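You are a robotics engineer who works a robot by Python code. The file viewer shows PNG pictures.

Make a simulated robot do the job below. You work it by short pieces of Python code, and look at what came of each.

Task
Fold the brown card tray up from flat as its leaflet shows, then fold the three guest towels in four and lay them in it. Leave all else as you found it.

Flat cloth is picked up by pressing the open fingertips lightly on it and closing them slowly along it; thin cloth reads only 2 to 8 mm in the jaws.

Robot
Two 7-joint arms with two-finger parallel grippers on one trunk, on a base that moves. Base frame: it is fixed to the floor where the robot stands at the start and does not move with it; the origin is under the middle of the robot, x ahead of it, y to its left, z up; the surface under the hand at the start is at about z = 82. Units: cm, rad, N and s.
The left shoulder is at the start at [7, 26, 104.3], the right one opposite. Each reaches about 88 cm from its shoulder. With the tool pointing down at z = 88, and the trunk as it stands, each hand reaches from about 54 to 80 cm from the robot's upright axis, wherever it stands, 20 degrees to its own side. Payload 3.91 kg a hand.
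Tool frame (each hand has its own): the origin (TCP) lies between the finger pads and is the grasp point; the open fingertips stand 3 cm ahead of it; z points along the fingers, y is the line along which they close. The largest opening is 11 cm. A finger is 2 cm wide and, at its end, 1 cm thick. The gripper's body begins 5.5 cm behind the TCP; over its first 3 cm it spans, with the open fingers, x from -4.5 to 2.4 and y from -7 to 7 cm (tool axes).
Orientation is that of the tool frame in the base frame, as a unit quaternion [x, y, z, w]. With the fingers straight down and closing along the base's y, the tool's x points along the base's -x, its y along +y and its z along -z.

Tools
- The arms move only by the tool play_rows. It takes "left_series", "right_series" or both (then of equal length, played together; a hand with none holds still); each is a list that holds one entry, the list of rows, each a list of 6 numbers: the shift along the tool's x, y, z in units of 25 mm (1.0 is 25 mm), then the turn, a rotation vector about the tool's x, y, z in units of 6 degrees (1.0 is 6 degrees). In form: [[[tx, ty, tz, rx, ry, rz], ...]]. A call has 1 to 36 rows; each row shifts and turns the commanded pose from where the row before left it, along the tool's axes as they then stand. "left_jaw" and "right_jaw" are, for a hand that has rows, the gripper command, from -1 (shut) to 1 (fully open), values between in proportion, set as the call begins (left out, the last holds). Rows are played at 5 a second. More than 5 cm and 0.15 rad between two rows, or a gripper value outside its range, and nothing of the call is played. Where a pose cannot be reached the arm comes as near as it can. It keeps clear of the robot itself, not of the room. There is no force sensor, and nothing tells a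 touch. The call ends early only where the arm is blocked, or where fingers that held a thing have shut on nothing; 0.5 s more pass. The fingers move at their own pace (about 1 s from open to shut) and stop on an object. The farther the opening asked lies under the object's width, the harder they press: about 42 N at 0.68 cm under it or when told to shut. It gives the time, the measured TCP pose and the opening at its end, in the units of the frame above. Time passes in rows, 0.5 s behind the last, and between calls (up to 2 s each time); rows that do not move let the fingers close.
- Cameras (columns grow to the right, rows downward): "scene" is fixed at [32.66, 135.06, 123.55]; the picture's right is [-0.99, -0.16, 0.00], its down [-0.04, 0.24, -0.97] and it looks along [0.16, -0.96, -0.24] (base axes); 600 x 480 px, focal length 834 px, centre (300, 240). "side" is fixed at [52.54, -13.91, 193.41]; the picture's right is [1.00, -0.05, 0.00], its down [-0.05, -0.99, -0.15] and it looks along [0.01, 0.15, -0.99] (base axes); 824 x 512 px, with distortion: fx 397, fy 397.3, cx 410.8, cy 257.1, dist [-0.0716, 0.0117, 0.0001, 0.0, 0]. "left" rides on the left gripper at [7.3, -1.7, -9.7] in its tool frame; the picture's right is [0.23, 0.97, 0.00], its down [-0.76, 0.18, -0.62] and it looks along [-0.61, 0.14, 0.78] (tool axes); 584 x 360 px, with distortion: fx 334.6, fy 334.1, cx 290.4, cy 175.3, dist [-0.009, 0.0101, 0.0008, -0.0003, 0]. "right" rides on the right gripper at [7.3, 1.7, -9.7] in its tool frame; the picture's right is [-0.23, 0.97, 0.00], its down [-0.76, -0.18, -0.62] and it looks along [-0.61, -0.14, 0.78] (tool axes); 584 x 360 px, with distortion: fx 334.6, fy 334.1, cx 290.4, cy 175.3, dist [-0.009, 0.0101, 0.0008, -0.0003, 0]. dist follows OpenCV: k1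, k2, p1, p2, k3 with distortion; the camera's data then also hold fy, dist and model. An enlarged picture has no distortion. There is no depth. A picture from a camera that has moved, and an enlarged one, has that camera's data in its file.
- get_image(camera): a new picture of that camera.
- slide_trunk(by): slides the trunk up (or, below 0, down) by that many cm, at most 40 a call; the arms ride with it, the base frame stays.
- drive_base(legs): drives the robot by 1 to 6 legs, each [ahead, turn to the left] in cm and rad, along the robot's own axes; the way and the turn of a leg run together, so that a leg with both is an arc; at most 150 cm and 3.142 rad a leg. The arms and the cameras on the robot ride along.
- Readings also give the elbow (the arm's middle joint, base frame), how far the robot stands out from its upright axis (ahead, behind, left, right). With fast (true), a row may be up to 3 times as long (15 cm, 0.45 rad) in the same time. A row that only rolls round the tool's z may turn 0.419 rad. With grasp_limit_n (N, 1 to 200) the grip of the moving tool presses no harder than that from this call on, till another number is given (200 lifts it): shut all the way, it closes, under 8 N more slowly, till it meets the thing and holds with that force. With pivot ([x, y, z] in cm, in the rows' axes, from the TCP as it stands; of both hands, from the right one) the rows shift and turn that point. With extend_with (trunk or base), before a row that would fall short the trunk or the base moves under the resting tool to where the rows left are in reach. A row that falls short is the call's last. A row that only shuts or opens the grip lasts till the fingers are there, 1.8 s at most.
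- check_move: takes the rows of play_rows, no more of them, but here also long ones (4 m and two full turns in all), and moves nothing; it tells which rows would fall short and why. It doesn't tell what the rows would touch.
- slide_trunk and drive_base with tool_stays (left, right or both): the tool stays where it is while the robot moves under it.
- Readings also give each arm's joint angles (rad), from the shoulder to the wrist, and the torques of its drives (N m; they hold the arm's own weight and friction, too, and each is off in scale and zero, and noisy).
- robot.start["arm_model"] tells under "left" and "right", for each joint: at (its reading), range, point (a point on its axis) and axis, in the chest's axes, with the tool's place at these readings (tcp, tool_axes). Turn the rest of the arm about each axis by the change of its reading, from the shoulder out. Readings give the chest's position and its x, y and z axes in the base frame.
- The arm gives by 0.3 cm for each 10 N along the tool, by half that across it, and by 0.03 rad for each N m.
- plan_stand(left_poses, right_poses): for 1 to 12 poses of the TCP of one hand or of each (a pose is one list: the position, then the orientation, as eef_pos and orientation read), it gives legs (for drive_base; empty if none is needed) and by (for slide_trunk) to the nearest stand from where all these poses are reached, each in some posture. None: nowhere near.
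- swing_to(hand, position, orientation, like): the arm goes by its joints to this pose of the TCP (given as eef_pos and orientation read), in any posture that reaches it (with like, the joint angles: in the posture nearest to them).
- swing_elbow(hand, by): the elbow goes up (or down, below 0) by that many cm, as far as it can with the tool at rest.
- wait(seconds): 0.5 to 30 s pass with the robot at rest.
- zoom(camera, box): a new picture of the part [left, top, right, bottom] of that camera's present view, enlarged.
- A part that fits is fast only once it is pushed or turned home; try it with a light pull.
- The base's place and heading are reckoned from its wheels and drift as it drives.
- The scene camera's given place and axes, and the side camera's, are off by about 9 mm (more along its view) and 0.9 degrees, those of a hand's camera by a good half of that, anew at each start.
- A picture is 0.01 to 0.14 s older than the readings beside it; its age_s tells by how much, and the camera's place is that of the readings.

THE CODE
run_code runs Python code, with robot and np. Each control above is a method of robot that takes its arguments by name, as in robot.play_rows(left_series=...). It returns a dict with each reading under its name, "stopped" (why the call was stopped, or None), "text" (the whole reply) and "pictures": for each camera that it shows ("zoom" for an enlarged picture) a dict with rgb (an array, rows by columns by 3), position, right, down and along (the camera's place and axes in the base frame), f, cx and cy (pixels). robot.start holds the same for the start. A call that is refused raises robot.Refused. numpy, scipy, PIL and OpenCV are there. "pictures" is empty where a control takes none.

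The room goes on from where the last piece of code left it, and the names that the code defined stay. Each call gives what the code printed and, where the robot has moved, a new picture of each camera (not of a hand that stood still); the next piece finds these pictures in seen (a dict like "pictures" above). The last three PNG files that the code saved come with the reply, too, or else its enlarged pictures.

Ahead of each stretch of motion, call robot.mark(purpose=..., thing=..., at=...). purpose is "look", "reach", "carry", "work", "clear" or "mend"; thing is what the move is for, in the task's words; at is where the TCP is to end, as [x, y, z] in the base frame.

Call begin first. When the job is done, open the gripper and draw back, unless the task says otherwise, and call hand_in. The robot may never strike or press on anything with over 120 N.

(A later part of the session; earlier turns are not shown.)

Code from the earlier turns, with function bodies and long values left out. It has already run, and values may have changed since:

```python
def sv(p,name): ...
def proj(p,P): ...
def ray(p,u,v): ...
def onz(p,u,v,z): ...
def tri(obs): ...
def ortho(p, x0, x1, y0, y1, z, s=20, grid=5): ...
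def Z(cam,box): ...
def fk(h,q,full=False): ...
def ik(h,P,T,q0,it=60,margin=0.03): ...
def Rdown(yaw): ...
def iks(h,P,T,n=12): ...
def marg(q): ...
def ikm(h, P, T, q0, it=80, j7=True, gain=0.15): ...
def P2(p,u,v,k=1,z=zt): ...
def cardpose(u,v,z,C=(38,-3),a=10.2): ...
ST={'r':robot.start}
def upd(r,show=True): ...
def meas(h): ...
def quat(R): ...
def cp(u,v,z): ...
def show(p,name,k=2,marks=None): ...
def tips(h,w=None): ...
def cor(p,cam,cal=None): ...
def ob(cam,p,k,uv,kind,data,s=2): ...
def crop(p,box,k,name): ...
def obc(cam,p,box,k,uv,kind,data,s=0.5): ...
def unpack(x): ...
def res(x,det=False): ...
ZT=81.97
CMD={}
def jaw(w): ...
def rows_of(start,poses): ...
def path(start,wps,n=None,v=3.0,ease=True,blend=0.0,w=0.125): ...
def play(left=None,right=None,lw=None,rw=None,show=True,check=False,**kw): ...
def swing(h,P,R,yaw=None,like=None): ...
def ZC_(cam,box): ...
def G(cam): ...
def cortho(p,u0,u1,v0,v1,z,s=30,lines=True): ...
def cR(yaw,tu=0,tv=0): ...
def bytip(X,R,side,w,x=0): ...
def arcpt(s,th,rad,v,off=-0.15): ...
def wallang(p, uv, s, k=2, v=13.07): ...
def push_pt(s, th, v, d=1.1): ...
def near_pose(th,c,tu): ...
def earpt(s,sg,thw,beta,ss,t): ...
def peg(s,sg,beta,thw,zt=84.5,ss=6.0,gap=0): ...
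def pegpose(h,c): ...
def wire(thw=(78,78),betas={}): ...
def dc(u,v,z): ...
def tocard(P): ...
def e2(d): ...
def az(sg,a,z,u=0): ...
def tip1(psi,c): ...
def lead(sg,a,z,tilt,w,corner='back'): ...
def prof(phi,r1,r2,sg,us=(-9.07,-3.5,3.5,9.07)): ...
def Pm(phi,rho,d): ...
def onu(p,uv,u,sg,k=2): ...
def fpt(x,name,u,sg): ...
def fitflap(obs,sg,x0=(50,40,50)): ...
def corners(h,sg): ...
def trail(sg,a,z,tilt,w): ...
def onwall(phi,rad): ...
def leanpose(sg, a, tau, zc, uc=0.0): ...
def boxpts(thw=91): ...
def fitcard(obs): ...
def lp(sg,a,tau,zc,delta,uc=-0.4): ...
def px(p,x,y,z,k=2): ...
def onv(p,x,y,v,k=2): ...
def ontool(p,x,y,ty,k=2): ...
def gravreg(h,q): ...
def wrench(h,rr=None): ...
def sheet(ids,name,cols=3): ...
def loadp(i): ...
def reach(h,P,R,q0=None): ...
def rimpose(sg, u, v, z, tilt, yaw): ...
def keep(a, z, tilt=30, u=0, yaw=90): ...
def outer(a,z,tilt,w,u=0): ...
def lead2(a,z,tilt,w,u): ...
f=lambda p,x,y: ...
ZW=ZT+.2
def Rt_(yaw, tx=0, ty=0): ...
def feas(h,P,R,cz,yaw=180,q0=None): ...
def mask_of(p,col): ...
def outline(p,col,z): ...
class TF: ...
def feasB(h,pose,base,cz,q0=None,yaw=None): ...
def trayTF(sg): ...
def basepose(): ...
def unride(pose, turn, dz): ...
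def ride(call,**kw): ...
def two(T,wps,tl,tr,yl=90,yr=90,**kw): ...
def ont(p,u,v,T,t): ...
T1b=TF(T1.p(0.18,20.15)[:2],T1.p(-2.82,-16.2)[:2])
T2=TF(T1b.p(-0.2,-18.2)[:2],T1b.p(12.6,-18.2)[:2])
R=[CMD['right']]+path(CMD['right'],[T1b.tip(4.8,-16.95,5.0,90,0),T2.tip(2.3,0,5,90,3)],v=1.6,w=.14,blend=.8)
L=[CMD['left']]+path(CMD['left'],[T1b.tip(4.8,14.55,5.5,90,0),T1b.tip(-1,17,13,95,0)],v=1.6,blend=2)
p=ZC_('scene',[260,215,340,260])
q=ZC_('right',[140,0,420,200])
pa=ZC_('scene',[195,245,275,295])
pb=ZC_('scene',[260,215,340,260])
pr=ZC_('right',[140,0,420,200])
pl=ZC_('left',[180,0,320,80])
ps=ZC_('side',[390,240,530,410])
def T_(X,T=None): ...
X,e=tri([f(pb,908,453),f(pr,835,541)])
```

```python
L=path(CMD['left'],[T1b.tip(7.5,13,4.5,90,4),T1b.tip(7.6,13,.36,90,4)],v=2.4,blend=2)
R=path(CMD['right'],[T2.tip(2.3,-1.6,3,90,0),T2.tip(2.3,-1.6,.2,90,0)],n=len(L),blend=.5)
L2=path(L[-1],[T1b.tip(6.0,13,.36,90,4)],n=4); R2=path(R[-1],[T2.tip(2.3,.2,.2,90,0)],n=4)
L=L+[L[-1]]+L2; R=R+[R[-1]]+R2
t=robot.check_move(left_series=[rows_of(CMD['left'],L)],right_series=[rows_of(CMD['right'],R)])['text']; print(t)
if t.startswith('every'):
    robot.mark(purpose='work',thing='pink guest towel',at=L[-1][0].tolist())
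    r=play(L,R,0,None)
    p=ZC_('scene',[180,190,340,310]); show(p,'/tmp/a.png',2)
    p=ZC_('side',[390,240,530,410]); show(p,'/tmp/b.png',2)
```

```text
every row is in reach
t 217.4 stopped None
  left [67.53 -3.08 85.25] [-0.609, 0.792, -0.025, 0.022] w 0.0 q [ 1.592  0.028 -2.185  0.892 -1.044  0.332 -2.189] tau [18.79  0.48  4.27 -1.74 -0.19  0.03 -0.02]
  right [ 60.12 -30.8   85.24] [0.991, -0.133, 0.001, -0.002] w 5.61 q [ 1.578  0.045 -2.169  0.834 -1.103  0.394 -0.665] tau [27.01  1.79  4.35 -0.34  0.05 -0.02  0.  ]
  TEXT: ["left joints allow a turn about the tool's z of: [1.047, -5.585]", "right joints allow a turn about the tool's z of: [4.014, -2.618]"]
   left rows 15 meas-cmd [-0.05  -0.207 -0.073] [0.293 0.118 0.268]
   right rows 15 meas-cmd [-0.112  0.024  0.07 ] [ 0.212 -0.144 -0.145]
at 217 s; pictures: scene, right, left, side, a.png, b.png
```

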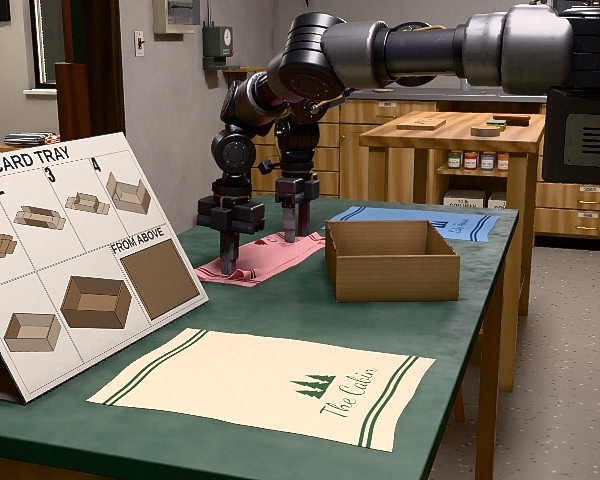

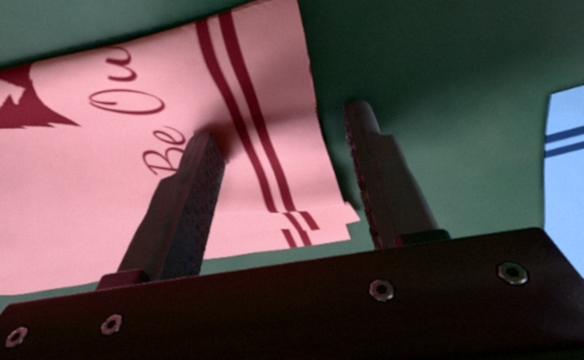

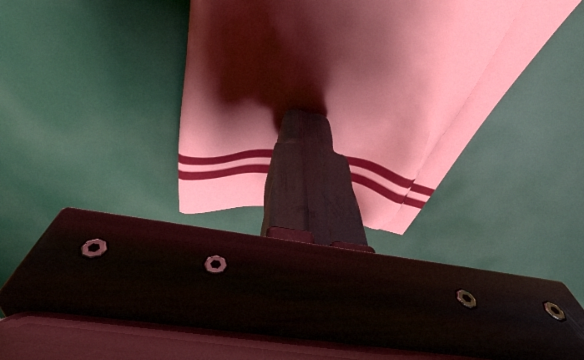

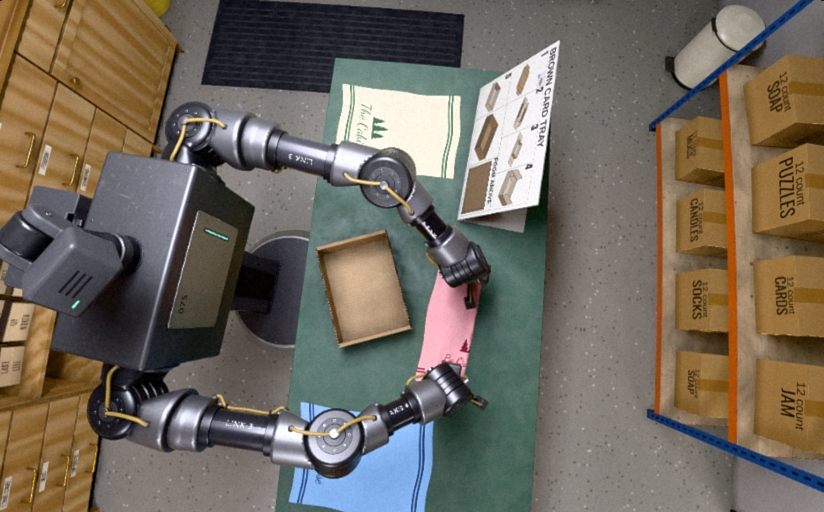

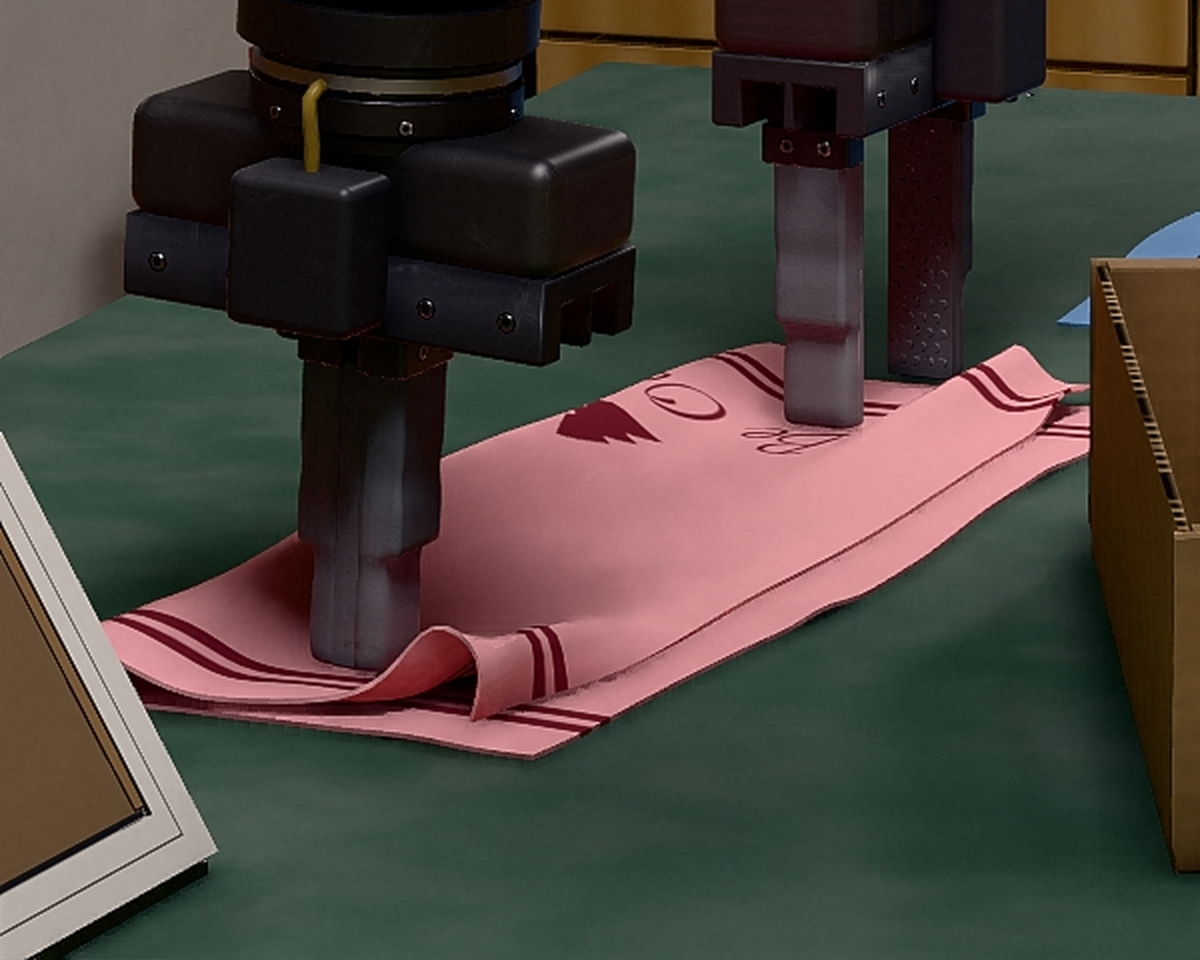

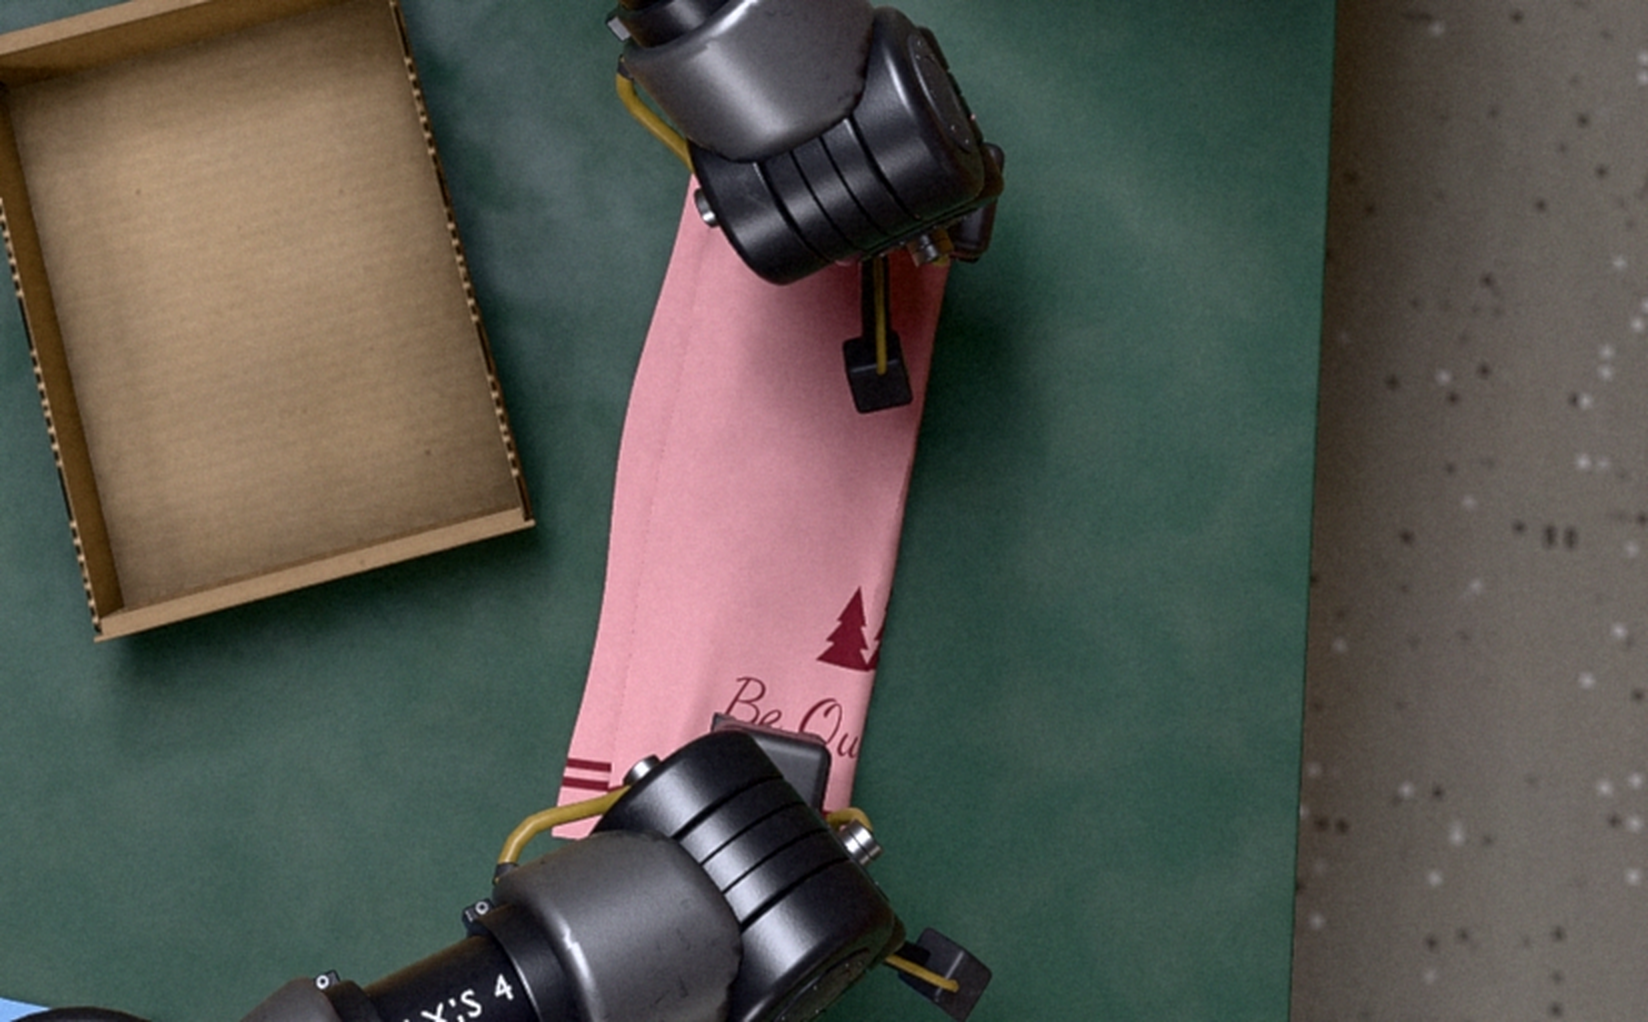

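```python
pa=ZC_('scene',[200,245,280,295]); pb=ZC_('scene',[260,215,340,260]); pr=ZC_('right',[200,110,420,260]); pl=ZC_('left',[300,110,480,250]); ps=ZC_('side',[390,240,530,410])
show(pa,'/tmp/a.png',2);show(pl,'/tmp/b.png',2);show(pr,'/tmp/c.png',2)
for x,y in [(690,180),(660,290),(622,440),(607,560),(585,690),(553,835)]: print('free',T1b.inv(px(ps,x,y,ZW)).round(2))
for x,y in [(697,250),(665,400),(645,540),(622,690),(610,780)]: print('upper',T1b.inv(px(ps,x,y,ZT+.4)).round(2))
for x,y in [(945,270),(910,460),(880,630),(852,800)]: print('fold',T1b.inv(px(ps,x,y,ZT+.9)).round(2))
```

```text
free [-1.35 12.46]
free [-1.74  7.07]
free [-2.13 -0.15]
free [-1.73 -5.68]
free [ -1.57 -11.63]
free [ -1.72 -18.23]
upper [-0.4   9.25]
upper [-0.53  2.07]
upper [-0.2  -4.43]
upper [  0.08 -11.27]
upper [  0.33 -15.31]
fold [11.12 10.61]
fold [11.08  1.63]
fold [11.1  -6.22]
fold [ 11.21 -13.89]
at 217 s; pictures: a.png, b.png, c.png
```

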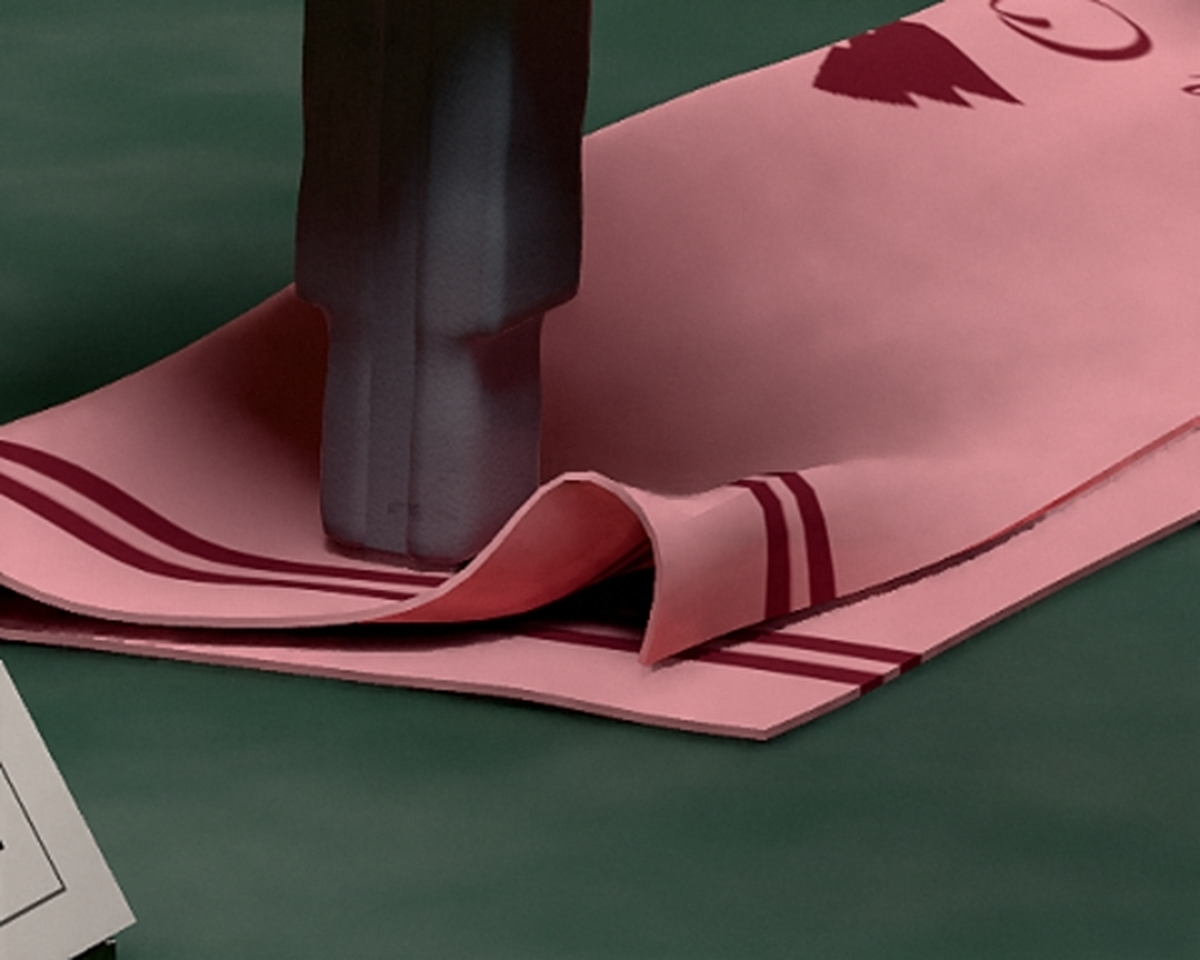

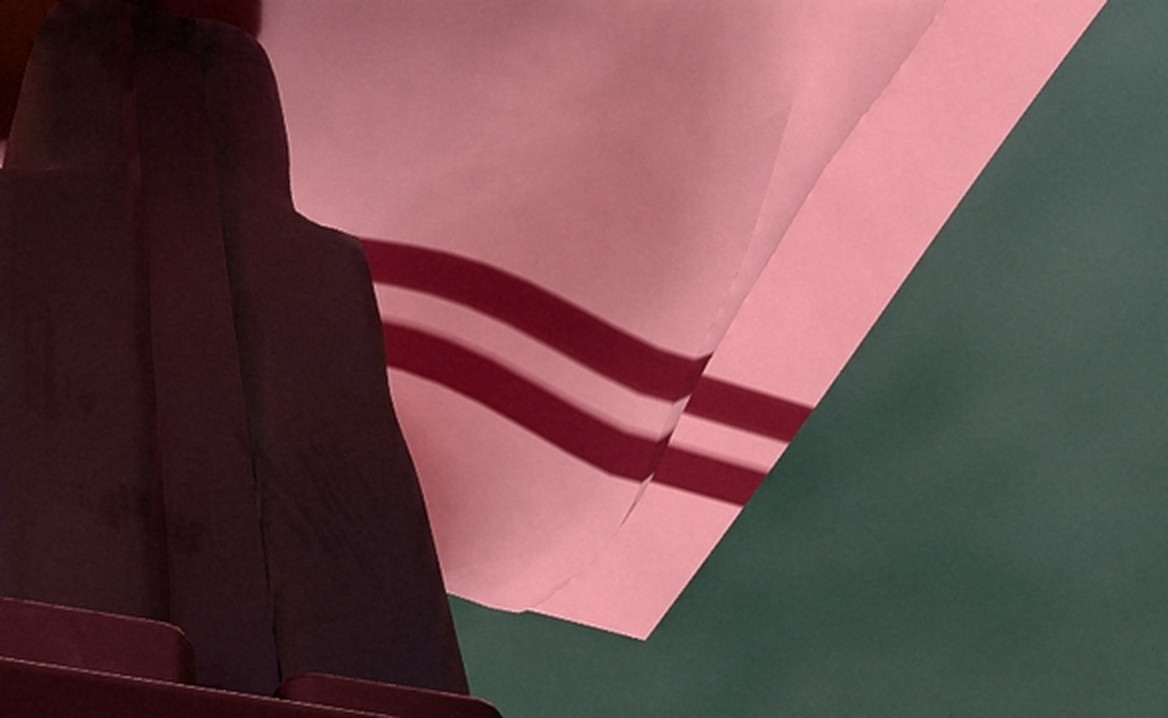

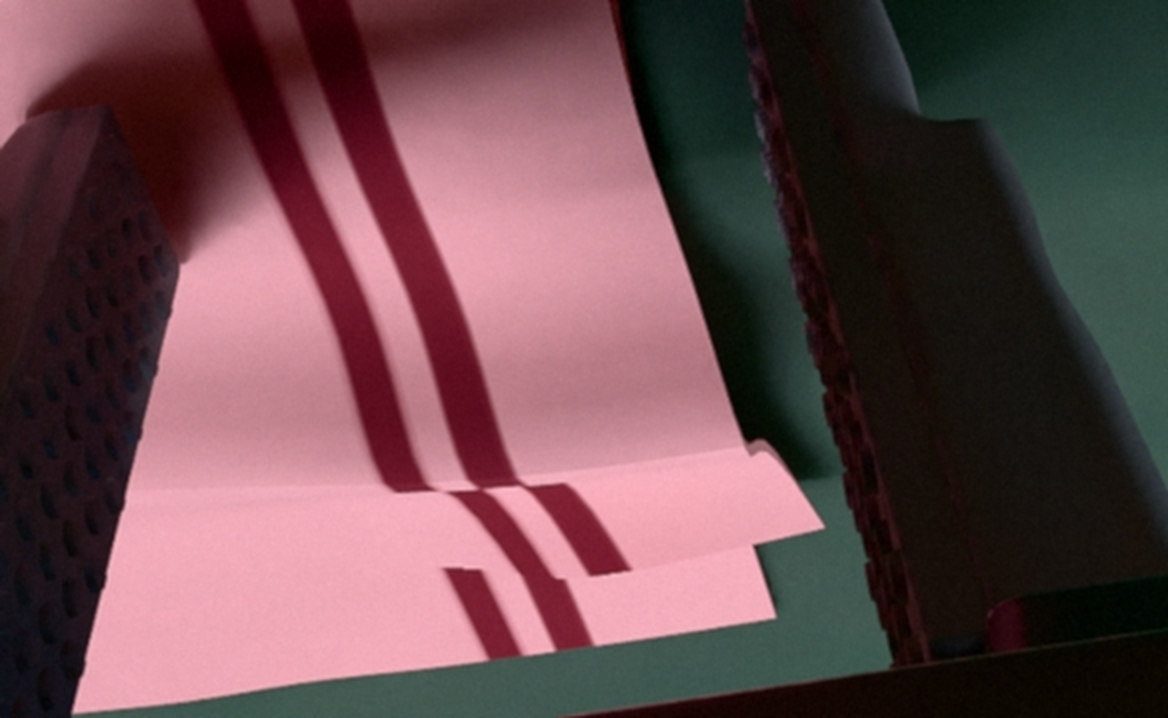

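```python
X,e=tri([f(pa,742,481),f(pl,645,482)]); print('L stripe top',T_(X),e)
X,e=tri([f(pa,792,473),f(pl,700,357)]); print('L stripe top2',T_(X),e)
print(T_(px(pa,648,662,ZT+.25)),T_(px(pa,765,735,ZW)),T_(px(pl,645,638,ZW)),T_(px(pa,835,600,ZT+.3)),T_(px(pl,945,0,ZT+.4)),T_(px(pl,1108,0,ZW)))
print('R',T_(px(pr,750,450,ZT+1.5)),T_(px(pr,822,527,ZT+.77)),T_(px(pr,775,617,ZW)),T_(px(pr,395,490,ZT+1.2)))
```

```text
L stripe top [ 0.84 14.37  2.01] [0.03, 0.03]
L stripe top2 [ 0.87 13.1   1.77] [0.03, 0.03]
[ 1.23 16.07  0.25] [-1.24 17.92  0.2 ] [-1.23 17.94  0.2 ] [ 0.36 13.11  0.3 ] [-0.15 10.07  0.4 ] [-1.51  9.81  0.2 ]
R [  2.37 -18.13   1.5 ] [  0.35 -18.74   0.77] [ -1.67 -18.07   0.2 ] [  2.36 -14.52   1.2 ]
at 217 s; pictures: none, as the robot has not moved
```

```python
R=path(CMD['right'],[T2.tip(2.3,.6,3.6,80,0),T1b.tip(2.5,-16.3,3.6,96,0),T1b.tip(2.4,-16.3,.72,90,0)],v=1.6,w=.145,blend=.6)
L=path(CMD['left'],[T1b.tip(5.8,13.2,4,90,3),T1b.tip(1.3,14.2,4,90,0),T1b.tip(1.2,14.2,.9,90,0)],n=len(R),blend=1.2)
print(len(R))
robot.mark(purpose='mend',thing='pink guest towel',at=R[-1][0].tolist())
r=play(L[:4],R[:4],None,None,show=False) if False else None
r=play(L,R,3.2,3.2) if False else None
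for P,Rm in R[:6]: print(T_(P+3*Rm[:,2]))
for P,Rm in L[:6]: print(T_(P+3*Rm[:,2]))
```

```text
18
[  5.98 -15.9    0.4 ]
[  5.91 -15.9    0.99]
[  5.79 -15.9    1.97]
[  5.63 -15.9    3.26]
[  5.35 -15.93   3.6 ]
[  5.04 -15.97   3.6 ]
[ 5.99 13.01  0.47]
[ 5.98 13.02  0.79]
[ 5.95 13.05  1.33]
[ 5.91 13.09  2.07]
[ 5.86 13.14  2.84]
[ 5.66 13.21  3.45]
at 217 s; pictures: none, as the robot has not moved
```

```python
r=play(L[:4],R[:4],show=False)
r=play(L[4:],R[4:],3.2,3.2)
p=ZC_('scene',[190,205,340,300]); show(p,'/tmp/a.png',2)
```

```text
left rows 4 meas-cmd [-0.117 -0.126 -0.161] [0.099 0.331 0.19 ]
   right rows 4 meas-cmd [-0.102  0.038  0.046] [ 0.048  0.224 -0.057]
t 222.0 stopped None
  left [63.31 -0.65 85.72] [-0.609, 0.793, 0.0, 0.0] w 3.19 q [ 1.625  0.148 -2.11   1.161 -1.096  0.255 -2.1  ] tau [19.93  0.17  6.62 -1.75 -0.07  0.06 -0.08]
  right [ 56.55 -30.28  85.73] [-0.605, 0.796, 0.002, 0.001] w 3.22 q [ 1.571  0.18  -1.979  1.096 -1.203  0.183  0.979] tau [26.13  0.48  6.07  0.94  0.01  0.    0.  ]
  TEXT: ["left joints allow a turn about the tool's z of: [1.047, -5.236]", "right joints allow a turn about the tool's z of: [2.094, -4.363]"]
   left rows 14 meas-cmd [-0.152 -0.135 -0.15 ] [0.   0.   0.19]
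   right rows 14 meas-cmd [-0.103 -0.01   0.04 ] [ 0.252  0.048 -0.384]
at 222 s; pictures: scene, right, left, side, a.png
```

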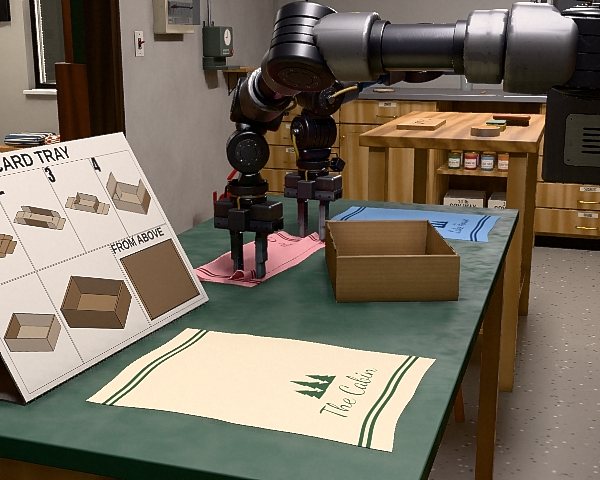

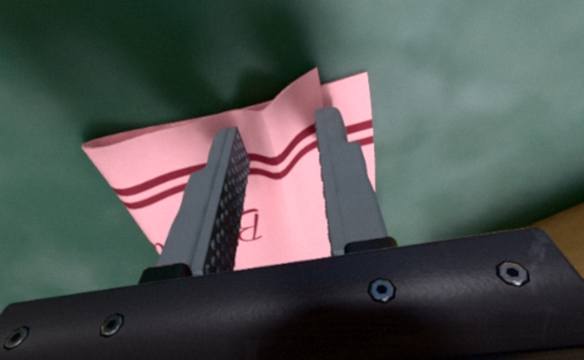

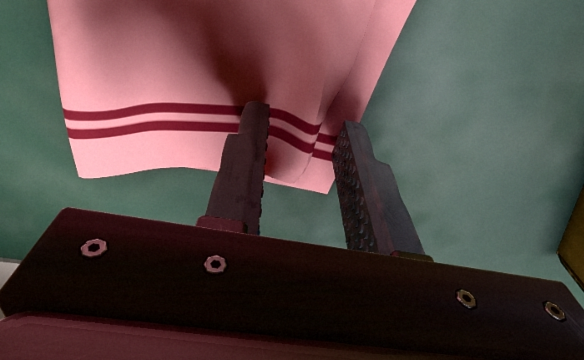

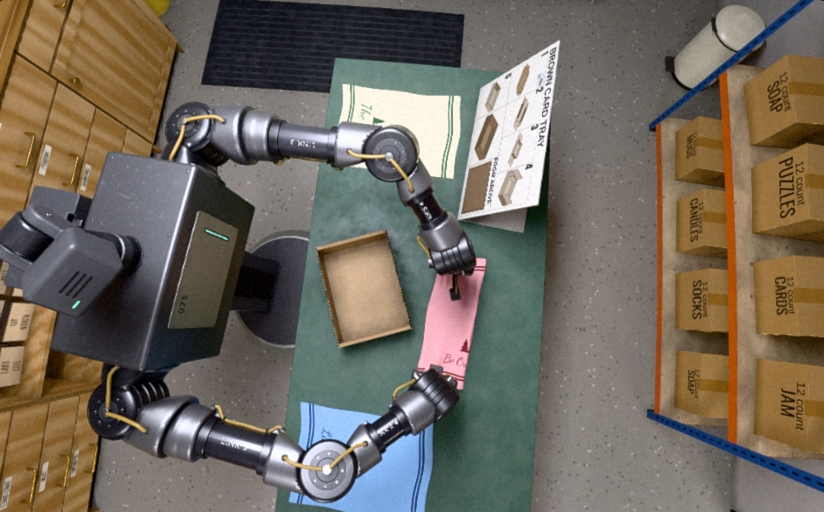

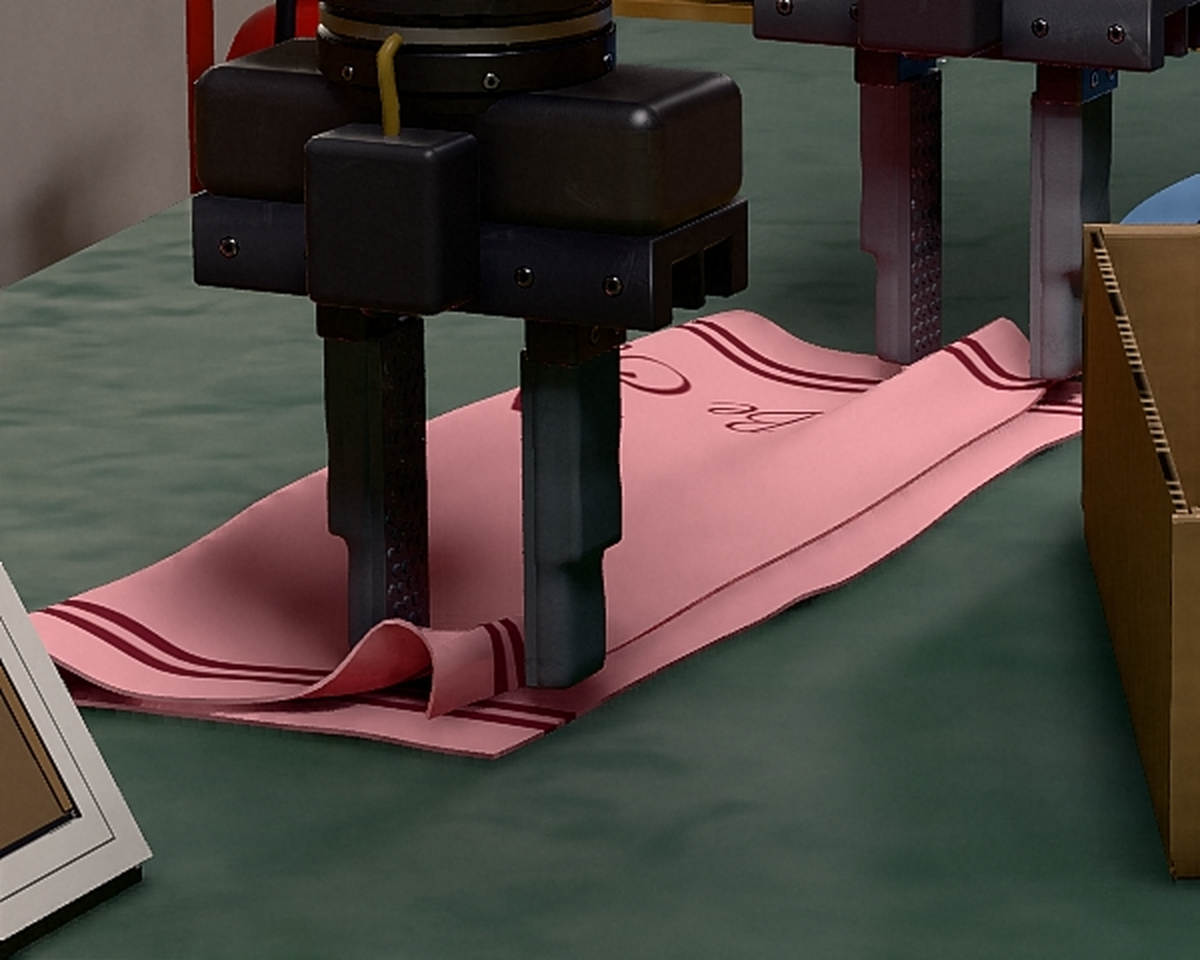

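```python
L=[CMD['left']]*3+path(CMD['left'],[T1b.tip(1.0,14.2,2.2,90,0),T1b.tip(.4,14.2,2.0,90,0)],n=5,blend=.3)
R=[CMD['right']]*3+path(CMD['right'],[T1b.tip(2.0,-16.3,2.1,90,0),T1b.tip(1.0,-16.3,1.9,90,0)],n=5,blend=.3)
r=play(L,R,0,0,grasp_limit_n=10)
p=ZC_('scene',[190,205,340,300]); show(p,'/tmp/a.png',2)
ps=ZC_('side',[390,240,530,410]); show(ps,'/tmp/b.png',2)
def widths(p,col,T,ts,z0=ZW,z1=ZT+.9):
    o0=T.inv(outline(p,col,z0)); o1=T.inv(outline(p,col,z1))
    for t in ts:
        m0=abs(o0[:,1]-t)<.3; m1=abs(o1[:,1]-t)<.3
        if m0.any() and m1.any(): print(t,o0[m0,0].min().round(2),o1[m1,0].max().round(2))
widths(ps,'pink',T1b,range(-15,18,3))
```

```text
t 226.0 stopped None
  left [62.62 -0.44 86.82] [-0.609, 0.793, 0.001, -0.001] w 0.28 q [ 1.648  0.168 -2.093  1.218 -1.114  0.244 -2.073] tau [19.67  0.47  6.59 -1.66 -0.05  0.02 -0.09]
  right [ 55.24 -29.91  86.86] [-0.605, 0.796, 0.002, 0.001] w 0.25 q [ 1.588  0.218 -1.946  1.201 -1.227  0.152  1.031] tau [26.75  1.59  6.76  1.59 -0.09 -0.12  0.05]
  TEXT: ["left joints allow a turn about the tool's z of: [1.222, -5.236]", "right joints allow a turn about the tool's z of: [2.094, -4.363]"]
   left rows 8 meas-cmd [-0.07  -0.134 -0.15 ] [0.021 0.161 0.19 ]
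   right rows 8 meas-cmd [-0.061 -0.006 -0.01 ] [ 0.252  0.048 -0.384]
-15 -2.01 9.46
-12 -1.86 9.59
-9 -1.8 9.76
-6 -1.97 9.69
-3 -2.29 9.94
0 -2.46 10.07
3 -2.38 10.1
6 -2.07 10.1
9 -1.71 10.1
12 -1.09 10.07
15 7.8 10.1
at 226 s; pictures: scene, right, left, side, a.png, b.png
```

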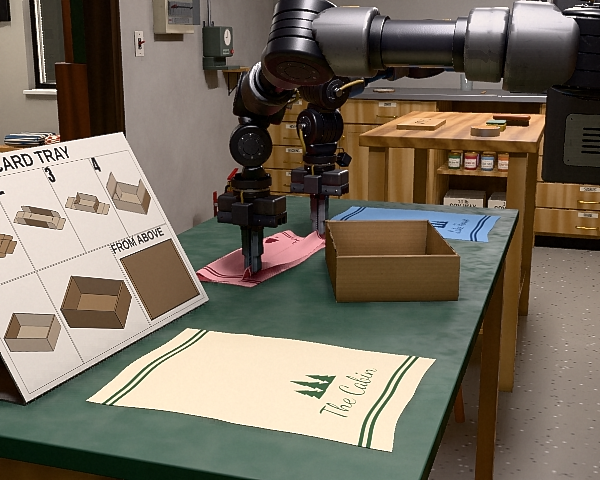

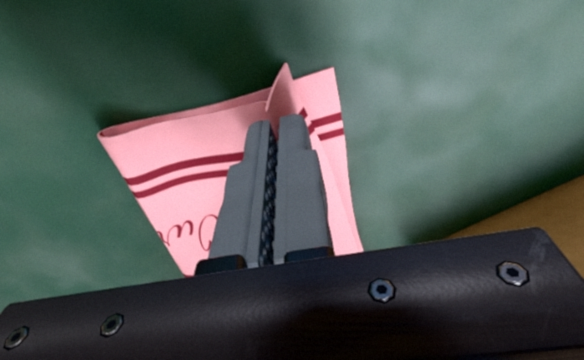

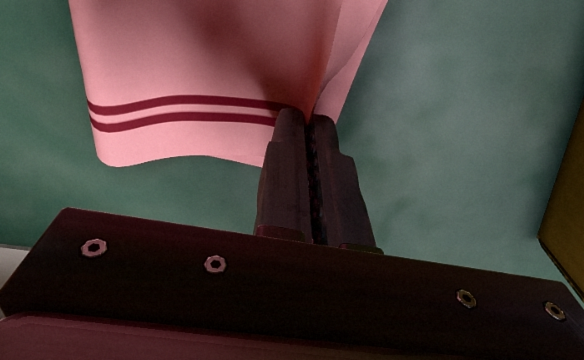

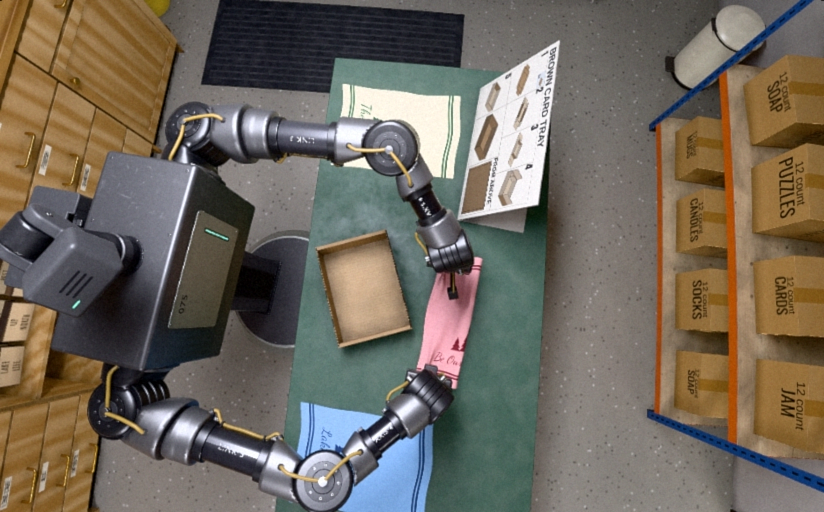

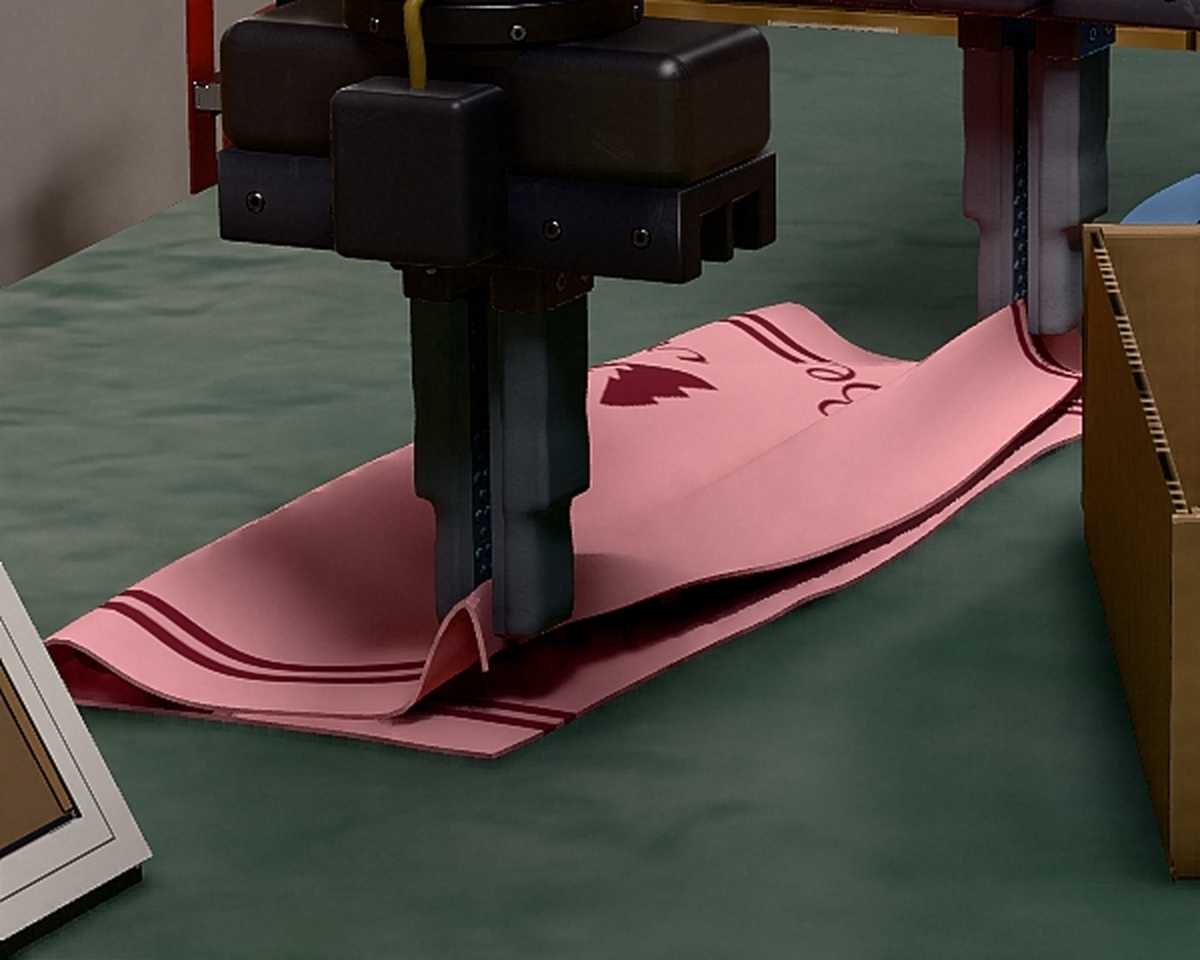

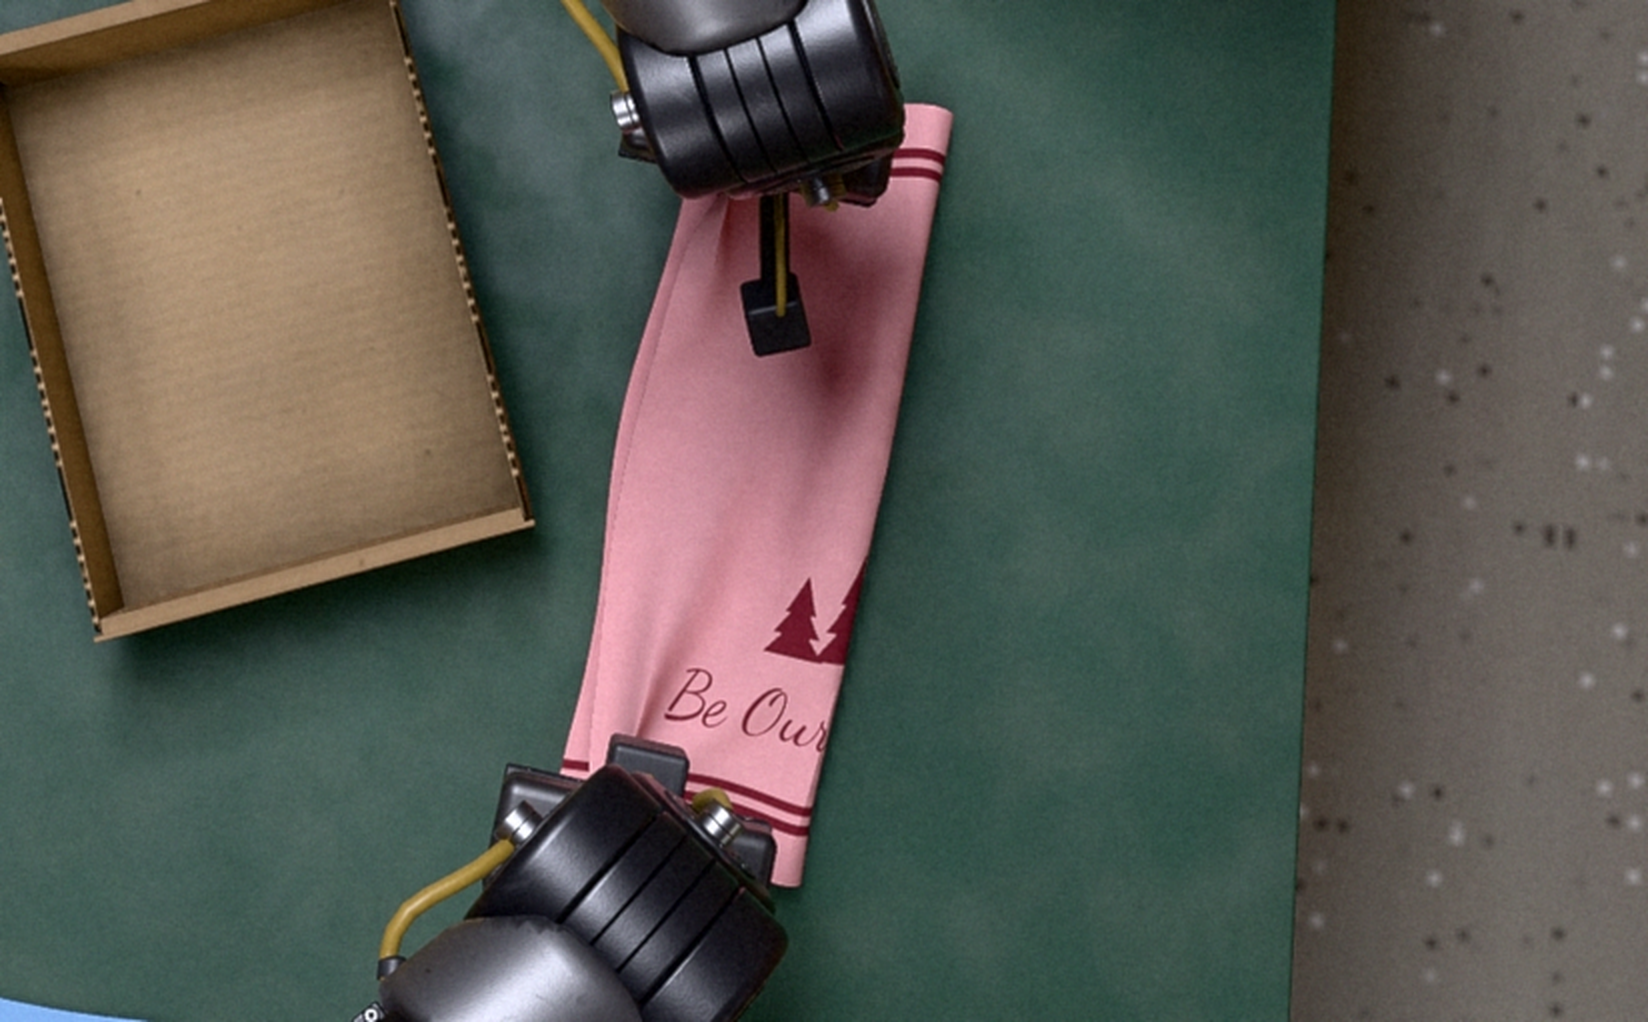

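```python
r=play([T1b.tip(.4,14.2,1.7,90,0),T1b.tip(.4,14.2,1.2,90,0)],[T1b.tip(1.15,-16.3,1.45,90,0),T1b.tip(1.3,-16.3,1.0,90,0)],show=False)
T2=TF(T1b.p(-1.9,-18.1)[:2],T1b.p(9.9,-18.1)[:2])
R=[CMD['right']]+path(CMD['right'],[T1b.tip(1.4,-16.3,4.0,92,0),T2.tip(1.6,0,4,90,4)],v=1.6,w=.14,blend=.8)
Lp=(np.array([58.,17.,104.]),T1b.R(85,0))
L=[CMD['left']]+path(CMD['left'],[T1b.tip(.2,14.2,5.5,90,0),Lp],n=len(R)-1,v=2,blend=4)
robot.mark(purpose='clear',thing='pink guest towel',at=R[-1][0].tolist())
r=play(L,R,4.2,4.2)
p=ZC_('scene',[190,205,340,300]); show(p,'/tmp/a.png',2)
ps=ZC_('side',[390,240,530,410]); show(ps,'/tmp/b.png',2)
widths(ps,'pink',T1b,range(-15,18,3))
pr=G('right'); show(pr,'/tmp/c.png',2)
```

```text
left rows 2 meas-cmd [-0.09  -0.154 -0.16 ] [0.043 0.321 0.19 ]
   right rows 2 meas-cmd [-0.041  0.062  0.05 ] [ 0.252  0.048 -0.384]
t 231.6 stopped None
  left [ 57.92  16.79 103.84] [-0.575, 0.818, 0.002, 0.0] w 4.19 q [ 2.089  0.646 -2.107  1.822 -1.276  0.346 -2.128] tau [15.97 -2.18  7.85 -1.57 -0.05 -0.03 -0.01]
  right [ 58.02 -31.03  89.01] [0.991, -0.132, 0.004, -0.033] w 4.25 q [ 1.724  0.162 -2.238  1.15  -0.965  0.422 -0.48 ] tau [26.87  1.04  5.52 -0.5   0.05  0.    0.09]
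  TEXT: ["left joints allow a turn about the tool's z of: [0.873, -5.061]", "right joints allow a turn about the tool's z of: [3.84, -2.618]"]
   left rows 19 meas-cmd [-0.08 -0.21 -0.16] [0.188 0.131 0.353]
   right rows 19 meas-cmd [-0.07   0.053  0.047] [-0.173  0.093 -0.029]
-15 -1.99 10.11
-12 -1.84 10.39
-9 -1.79 10.56
-6 -1.95 10.51
-3 -2.27 10.69
0 -2.46 10.66
3 -2.35 10.54
6 -2.07 10.55
9 -1.76 10.54
12 -1.53 10.3
15 -1.43 10.27
at 232 s; pictures: scene, right, left, side, a.png, b.png, c.png
```

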